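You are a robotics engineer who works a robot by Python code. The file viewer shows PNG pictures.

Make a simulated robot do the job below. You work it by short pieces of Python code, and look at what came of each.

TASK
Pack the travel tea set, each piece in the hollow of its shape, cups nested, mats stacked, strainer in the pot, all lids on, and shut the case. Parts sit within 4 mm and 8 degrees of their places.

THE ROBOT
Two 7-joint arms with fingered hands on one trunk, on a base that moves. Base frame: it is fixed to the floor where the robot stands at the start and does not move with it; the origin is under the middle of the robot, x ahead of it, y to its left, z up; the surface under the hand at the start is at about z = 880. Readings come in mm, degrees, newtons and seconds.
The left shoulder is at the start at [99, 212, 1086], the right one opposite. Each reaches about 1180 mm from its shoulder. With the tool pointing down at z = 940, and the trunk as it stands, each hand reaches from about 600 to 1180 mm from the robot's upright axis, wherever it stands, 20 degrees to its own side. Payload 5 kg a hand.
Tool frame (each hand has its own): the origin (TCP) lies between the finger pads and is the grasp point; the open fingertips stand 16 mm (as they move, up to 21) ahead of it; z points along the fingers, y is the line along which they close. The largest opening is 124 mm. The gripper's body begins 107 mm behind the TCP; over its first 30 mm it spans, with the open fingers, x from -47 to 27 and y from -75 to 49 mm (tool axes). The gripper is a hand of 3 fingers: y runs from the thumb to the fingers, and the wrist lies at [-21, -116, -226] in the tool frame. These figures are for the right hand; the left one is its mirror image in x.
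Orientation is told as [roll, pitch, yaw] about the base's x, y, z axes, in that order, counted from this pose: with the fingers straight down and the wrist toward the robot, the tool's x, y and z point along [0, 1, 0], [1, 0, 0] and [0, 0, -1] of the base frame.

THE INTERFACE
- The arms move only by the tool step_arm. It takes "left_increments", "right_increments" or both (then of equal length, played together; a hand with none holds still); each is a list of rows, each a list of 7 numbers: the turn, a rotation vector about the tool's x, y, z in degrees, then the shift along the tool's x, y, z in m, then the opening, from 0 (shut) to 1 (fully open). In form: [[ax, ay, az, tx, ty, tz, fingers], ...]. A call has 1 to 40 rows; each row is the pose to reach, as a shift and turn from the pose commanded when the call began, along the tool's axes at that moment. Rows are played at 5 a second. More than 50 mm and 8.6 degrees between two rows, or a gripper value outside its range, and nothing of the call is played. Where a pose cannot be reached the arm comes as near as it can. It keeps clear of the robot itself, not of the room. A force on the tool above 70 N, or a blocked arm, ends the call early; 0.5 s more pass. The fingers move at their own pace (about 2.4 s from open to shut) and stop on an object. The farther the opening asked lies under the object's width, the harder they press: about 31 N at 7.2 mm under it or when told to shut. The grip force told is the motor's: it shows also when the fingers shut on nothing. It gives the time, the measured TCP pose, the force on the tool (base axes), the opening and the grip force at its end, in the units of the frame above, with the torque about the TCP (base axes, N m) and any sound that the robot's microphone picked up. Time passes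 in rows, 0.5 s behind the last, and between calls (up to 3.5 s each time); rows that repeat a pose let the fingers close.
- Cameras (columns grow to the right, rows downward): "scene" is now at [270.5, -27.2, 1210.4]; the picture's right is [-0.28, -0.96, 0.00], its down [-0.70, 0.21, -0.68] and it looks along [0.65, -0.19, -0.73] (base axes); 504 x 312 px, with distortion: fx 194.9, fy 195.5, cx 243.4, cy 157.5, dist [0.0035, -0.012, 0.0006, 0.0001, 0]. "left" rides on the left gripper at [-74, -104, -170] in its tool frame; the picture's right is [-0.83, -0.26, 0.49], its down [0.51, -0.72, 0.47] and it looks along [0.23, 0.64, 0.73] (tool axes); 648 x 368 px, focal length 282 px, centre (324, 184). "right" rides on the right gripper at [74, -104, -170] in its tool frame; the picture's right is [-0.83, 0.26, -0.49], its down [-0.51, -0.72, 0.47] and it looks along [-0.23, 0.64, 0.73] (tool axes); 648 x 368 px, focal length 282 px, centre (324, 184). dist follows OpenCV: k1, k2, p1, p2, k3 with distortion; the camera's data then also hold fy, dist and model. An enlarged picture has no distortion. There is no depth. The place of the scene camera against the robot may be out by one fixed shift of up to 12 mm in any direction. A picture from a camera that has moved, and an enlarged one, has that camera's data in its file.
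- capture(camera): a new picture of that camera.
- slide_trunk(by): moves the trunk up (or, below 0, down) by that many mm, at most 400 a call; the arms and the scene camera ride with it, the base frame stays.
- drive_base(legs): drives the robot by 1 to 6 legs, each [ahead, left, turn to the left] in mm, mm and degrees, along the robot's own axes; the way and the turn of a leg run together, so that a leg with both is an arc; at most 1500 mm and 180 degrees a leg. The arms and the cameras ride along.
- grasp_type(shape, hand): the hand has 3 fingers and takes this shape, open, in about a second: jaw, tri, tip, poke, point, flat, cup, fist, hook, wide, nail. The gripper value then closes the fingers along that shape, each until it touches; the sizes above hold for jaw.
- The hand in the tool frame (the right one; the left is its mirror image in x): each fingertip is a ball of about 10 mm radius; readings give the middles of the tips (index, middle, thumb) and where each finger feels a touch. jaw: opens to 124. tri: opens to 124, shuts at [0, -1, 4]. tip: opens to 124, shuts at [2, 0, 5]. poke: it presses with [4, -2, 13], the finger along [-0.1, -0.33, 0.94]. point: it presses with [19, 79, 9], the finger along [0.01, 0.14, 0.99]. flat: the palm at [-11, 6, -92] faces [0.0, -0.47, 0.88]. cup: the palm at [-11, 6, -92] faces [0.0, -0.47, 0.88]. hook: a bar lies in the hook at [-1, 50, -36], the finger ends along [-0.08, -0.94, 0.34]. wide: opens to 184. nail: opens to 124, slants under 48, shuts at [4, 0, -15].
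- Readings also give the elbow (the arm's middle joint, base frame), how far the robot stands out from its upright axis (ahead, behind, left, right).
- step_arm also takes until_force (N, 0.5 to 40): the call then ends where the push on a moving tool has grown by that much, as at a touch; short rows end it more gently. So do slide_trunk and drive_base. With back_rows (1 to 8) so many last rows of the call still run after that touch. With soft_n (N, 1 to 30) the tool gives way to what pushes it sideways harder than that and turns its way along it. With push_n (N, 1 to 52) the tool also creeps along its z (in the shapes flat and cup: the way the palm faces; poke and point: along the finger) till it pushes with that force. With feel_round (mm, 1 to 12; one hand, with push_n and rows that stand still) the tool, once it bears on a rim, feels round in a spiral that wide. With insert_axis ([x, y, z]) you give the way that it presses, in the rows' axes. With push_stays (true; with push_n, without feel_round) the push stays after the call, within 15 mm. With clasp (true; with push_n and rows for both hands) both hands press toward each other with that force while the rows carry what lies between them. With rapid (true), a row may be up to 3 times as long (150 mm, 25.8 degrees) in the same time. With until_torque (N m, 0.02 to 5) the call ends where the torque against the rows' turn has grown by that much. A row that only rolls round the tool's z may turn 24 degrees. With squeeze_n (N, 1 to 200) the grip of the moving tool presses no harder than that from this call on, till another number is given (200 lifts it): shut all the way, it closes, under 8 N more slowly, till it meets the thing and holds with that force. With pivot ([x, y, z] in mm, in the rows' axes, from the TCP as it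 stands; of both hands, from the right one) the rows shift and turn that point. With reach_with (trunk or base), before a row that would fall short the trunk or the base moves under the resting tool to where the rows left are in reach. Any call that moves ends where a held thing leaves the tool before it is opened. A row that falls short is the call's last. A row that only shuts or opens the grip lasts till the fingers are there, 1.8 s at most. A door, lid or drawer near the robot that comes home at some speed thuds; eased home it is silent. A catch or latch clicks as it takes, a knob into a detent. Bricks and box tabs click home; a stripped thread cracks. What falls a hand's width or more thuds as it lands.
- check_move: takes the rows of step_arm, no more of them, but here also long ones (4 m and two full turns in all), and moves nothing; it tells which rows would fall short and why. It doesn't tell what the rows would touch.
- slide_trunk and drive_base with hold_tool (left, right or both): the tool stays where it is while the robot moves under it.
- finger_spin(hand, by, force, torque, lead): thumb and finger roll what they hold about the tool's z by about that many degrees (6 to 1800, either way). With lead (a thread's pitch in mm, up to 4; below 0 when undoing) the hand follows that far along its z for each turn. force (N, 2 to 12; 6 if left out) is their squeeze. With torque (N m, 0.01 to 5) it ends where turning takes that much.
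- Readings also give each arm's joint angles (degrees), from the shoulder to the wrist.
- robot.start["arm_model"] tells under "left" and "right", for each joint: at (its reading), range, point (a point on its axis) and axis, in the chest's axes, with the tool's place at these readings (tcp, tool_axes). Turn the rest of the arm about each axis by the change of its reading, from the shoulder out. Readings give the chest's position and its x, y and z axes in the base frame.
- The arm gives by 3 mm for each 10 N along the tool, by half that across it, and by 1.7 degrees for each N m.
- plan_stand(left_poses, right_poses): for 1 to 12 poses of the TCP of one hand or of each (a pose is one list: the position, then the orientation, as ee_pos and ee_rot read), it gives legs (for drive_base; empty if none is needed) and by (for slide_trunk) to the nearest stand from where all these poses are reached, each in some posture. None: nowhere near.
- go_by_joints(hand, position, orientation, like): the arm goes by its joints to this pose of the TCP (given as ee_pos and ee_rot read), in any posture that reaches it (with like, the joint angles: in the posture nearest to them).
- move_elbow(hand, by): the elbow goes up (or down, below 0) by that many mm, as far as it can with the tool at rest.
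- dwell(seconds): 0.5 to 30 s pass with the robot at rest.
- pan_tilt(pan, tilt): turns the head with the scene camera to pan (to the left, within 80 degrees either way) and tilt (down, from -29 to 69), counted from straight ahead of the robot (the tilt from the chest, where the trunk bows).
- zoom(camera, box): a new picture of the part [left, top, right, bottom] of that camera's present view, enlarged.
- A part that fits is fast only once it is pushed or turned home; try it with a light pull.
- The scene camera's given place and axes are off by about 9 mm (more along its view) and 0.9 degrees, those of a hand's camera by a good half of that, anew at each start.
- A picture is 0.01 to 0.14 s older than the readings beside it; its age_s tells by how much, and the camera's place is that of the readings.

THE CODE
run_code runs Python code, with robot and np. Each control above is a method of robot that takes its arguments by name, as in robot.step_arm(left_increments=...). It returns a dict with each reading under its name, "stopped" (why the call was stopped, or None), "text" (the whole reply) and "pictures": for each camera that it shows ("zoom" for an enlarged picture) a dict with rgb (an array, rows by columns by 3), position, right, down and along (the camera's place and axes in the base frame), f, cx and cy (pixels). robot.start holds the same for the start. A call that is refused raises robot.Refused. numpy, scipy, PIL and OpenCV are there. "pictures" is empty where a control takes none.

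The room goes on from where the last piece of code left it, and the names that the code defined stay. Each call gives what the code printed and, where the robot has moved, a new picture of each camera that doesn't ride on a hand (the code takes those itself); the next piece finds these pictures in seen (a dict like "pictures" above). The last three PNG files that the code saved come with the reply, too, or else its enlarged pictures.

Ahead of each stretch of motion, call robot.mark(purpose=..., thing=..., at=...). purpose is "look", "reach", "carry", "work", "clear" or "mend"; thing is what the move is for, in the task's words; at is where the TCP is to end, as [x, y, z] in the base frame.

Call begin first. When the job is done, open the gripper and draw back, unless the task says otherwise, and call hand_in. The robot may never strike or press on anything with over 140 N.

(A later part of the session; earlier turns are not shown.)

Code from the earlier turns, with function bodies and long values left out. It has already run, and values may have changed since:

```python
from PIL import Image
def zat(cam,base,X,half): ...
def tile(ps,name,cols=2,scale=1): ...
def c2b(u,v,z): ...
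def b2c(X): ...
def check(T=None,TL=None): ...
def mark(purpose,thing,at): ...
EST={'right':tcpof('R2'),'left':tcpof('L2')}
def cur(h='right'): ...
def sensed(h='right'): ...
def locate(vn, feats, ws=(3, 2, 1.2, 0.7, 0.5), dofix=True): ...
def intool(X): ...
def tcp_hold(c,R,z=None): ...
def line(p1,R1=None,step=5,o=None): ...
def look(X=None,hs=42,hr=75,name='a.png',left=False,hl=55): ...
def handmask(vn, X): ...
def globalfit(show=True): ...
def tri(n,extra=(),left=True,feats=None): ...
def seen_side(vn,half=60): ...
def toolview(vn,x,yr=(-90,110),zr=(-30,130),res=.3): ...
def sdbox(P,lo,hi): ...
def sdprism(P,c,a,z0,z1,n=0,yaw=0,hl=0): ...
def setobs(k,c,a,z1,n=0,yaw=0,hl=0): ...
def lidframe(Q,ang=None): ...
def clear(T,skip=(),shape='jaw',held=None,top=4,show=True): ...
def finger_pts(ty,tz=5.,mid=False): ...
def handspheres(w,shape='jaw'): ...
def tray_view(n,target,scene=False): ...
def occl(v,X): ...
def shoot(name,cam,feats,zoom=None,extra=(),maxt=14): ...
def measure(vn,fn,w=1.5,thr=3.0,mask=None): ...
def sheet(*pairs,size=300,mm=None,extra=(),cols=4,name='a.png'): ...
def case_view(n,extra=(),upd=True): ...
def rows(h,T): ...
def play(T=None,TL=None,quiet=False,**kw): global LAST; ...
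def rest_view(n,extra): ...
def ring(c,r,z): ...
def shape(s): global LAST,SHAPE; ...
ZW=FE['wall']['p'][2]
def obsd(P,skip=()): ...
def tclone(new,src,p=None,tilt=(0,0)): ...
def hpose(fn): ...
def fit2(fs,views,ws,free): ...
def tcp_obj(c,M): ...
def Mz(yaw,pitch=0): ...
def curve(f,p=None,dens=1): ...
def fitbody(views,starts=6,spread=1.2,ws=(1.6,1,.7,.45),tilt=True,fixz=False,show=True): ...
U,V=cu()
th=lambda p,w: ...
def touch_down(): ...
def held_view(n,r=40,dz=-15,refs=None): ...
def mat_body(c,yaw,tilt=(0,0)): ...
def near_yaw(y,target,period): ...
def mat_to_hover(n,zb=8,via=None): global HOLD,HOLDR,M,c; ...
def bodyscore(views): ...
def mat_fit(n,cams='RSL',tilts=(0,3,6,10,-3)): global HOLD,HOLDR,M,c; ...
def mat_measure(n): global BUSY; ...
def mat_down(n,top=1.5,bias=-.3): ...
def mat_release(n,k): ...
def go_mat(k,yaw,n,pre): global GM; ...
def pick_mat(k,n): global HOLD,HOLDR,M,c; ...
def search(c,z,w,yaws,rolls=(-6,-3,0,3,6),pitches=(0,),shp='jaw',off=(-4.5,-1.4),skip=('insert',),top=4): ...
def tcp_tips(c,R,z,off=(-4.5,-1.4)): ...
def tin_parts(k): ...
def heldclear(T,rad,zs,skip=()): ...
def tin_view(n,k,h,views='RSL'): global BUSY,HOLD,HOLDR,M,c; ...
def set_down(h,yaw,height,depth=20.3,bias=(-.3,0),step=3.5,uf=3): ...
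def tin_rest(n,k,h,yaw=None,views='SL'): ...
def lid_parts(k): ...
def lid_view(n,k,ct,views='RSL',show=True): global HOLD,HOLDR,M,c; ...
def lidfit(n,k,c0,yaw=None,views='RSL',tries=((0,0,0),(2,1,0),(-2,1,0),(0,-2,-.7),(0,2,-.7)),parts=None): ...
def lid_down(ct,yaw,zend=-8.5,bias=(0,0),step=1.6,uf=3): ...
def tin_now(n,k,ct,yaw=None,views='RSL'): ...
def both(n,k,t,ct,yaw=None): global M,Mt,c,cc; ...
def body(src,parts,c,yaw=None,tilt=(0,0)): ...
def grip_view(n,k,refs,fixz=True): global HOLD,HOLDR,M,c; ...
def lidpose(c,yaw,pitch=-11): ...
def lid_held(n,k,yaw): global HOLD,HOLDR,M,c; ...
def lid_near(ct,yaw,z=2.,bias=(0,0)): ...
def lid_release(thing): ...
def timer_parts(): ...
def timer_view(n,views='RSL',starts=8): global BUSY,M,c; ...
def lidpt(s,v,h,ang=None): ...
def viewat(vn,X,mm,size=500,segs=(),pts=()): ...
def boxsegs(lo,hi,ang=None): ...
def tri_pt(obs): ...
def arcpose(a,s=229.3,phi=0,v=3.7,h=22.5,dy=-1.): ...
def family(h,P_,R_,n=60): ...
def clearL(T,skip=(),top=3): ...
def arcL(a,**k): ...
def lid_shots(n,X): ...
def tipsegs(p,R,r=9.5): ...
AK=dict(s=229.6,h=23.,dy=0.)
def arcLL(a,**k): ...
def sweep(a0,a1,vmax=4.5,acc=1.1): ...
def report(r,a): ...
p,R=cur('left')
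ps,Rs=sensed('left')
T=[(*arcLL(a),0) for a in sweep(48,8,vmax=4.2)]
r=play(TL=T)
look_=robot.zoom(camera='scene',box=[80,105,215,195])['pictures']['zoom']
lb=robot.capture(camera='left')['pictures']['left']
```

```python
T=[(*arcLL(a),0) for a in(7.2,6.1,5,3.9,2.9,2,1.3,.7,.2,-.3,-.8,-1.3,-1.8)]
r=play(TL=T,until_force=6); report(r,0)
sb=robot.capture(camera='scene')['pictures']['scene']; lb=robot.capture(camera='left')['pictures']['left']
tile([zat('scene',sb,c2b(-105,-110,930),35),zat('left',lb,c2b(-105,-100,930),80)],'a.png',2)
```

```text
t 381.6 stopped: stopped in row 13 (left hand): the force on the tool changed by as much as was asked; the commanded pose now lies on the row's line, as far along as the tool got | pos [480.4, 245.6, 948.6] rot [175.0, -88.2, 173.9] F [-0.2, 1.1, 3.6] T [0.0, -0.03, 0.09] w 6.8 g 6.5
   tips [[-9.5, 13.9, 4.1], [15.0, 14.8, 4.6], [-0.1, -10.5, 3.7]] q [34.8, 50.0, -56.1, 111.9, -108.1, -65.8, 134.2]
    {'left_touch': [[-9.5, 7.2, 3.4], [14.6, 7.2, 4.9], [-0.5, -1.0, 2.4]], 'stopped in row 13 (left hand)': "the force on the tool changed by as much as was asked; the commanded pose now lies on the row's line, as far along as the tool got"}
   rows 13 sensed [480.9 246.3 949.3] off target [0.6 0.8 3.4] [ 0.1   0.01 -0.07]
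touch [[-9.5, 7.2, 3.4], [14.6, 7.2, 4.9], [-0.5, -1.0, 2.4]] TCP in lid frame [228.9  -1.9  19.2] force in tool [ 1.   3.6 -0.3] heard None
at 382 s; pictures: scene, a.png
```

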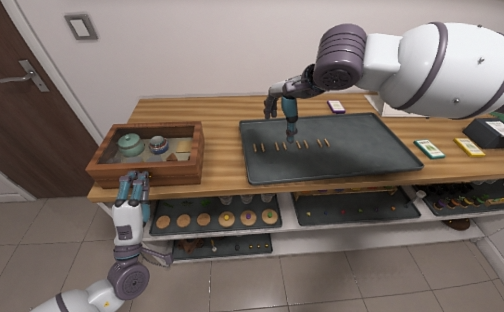

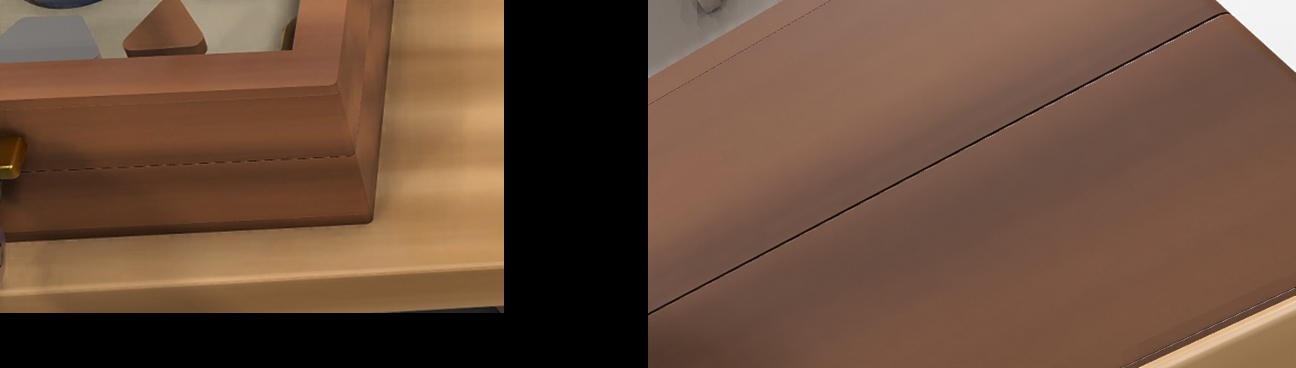

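```python
p,R=cur('left'); end=p-85*U+35*V+[0,0,45]; mark('clear','case lid',end)
T=[(p+[0,0,3],R,14),(p+[0,0,4]-1*U,R,24),(p+[0,0,4]-8*U,R,33),(p+[0,0,4]-21*U,R,42),(p+[0,0,9]-39*U+4*V,R,52),(p+[0,0,20]-58*U+14*V,R,62),(p+[0,0,34]-74*U+26*V,R,72),(p+[0,0,42]-82*U+32*V,R,81),(end,R,90)]
check(TL=T); r=play(TL=T); print(r.get('heard'))
pts=[c2b(u,v,z) for u,z in((-105,930),(-50,950),(46,950)) for v in(-140,-70,0,70,140)]
s=shoot('S100','scene',['matT','rlidC','sqlidC','hexlidC'],zoom=5,extra=pts,maxt=20); locate('S100',s['feats'],dofix=False)
segs=[(c2b(-105,-155,ZW),c2b(-105,155,ZW)),(c2b(-105,-155,ZW),c2b(105,-155,ZW))]+[(lidpt(*A,0),lidpt(*B,0)) for A,B in(((210,-155,44),(210,155,44)),((0,-155,44),(0,155,44)),((0,-155,44),(210,-155,44)),((0,155,44),(210,155,44)))]
Image.fromarray(viewat('S100',c2b(0,0,935),200,size=1100,segs=segs)[0]).save('a.png')
```

```text
9 rows: every row is in reach
left fingertips at the last pose, as now bent (base frame): [[405.0, 287.0, 1009.0], [411.0, 310.0, 1009.0], [407.0, 296.0, 985.0]]
t 383.8 stopped: None | pos [402.9, 296.3, 993.3] rot [172.1, -88.7, 176.9] F [-0.1, 0.7, 0.1] T [0.01, 0.01, 0.03] w 48.6 g 0.1
   tips [[-8.1, 38.3, 4.9], [15.6, 34.9, 4.8], [-0.5, -36.0, 4.4]] q [27.0, 62.1, -53.7, 123.9, -106.2, -70.6, 132.8]
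   rows 9 sensed [403.4 295.6 993.5] off target [-0.7 -1.2 -0.8] [ 0.19  0.51 -0.06]
None
S100 [-0.   -0.01 -0.03  0.04 -0.02 -0.13] matT:53/0.05 rlidC:35/0.07 sqlidC:44/0.07 hexlidC:50/0.07
at 384 s; pictures: scene, a.png
```

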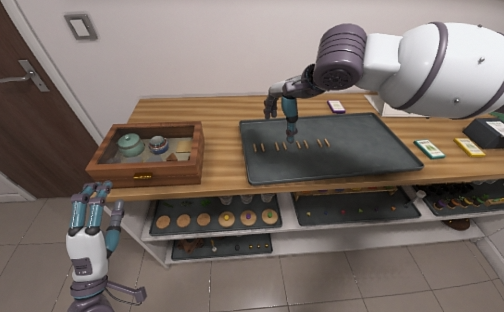

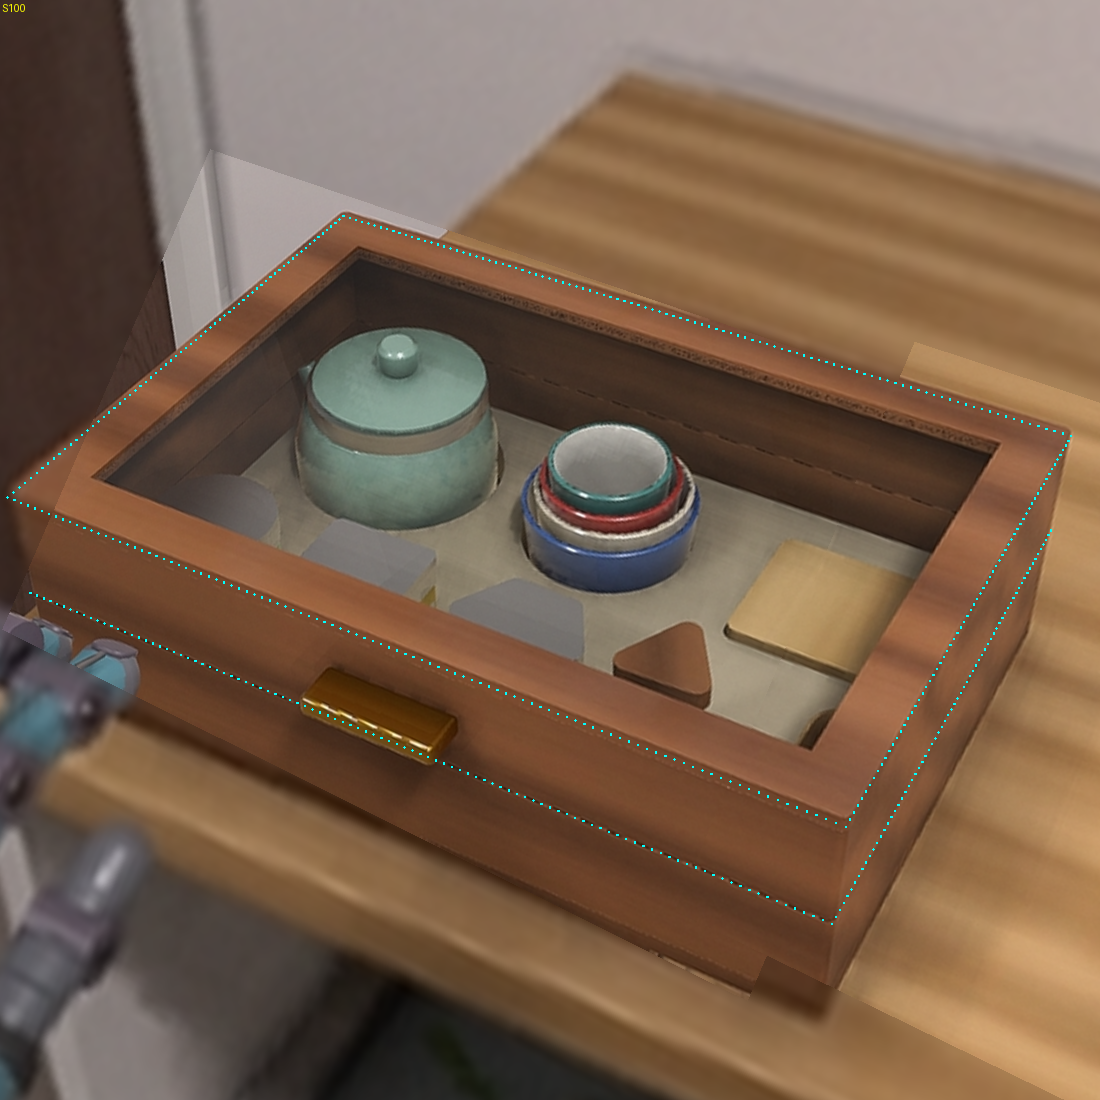

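Request:
hand_in()

```text
Handed in.
```

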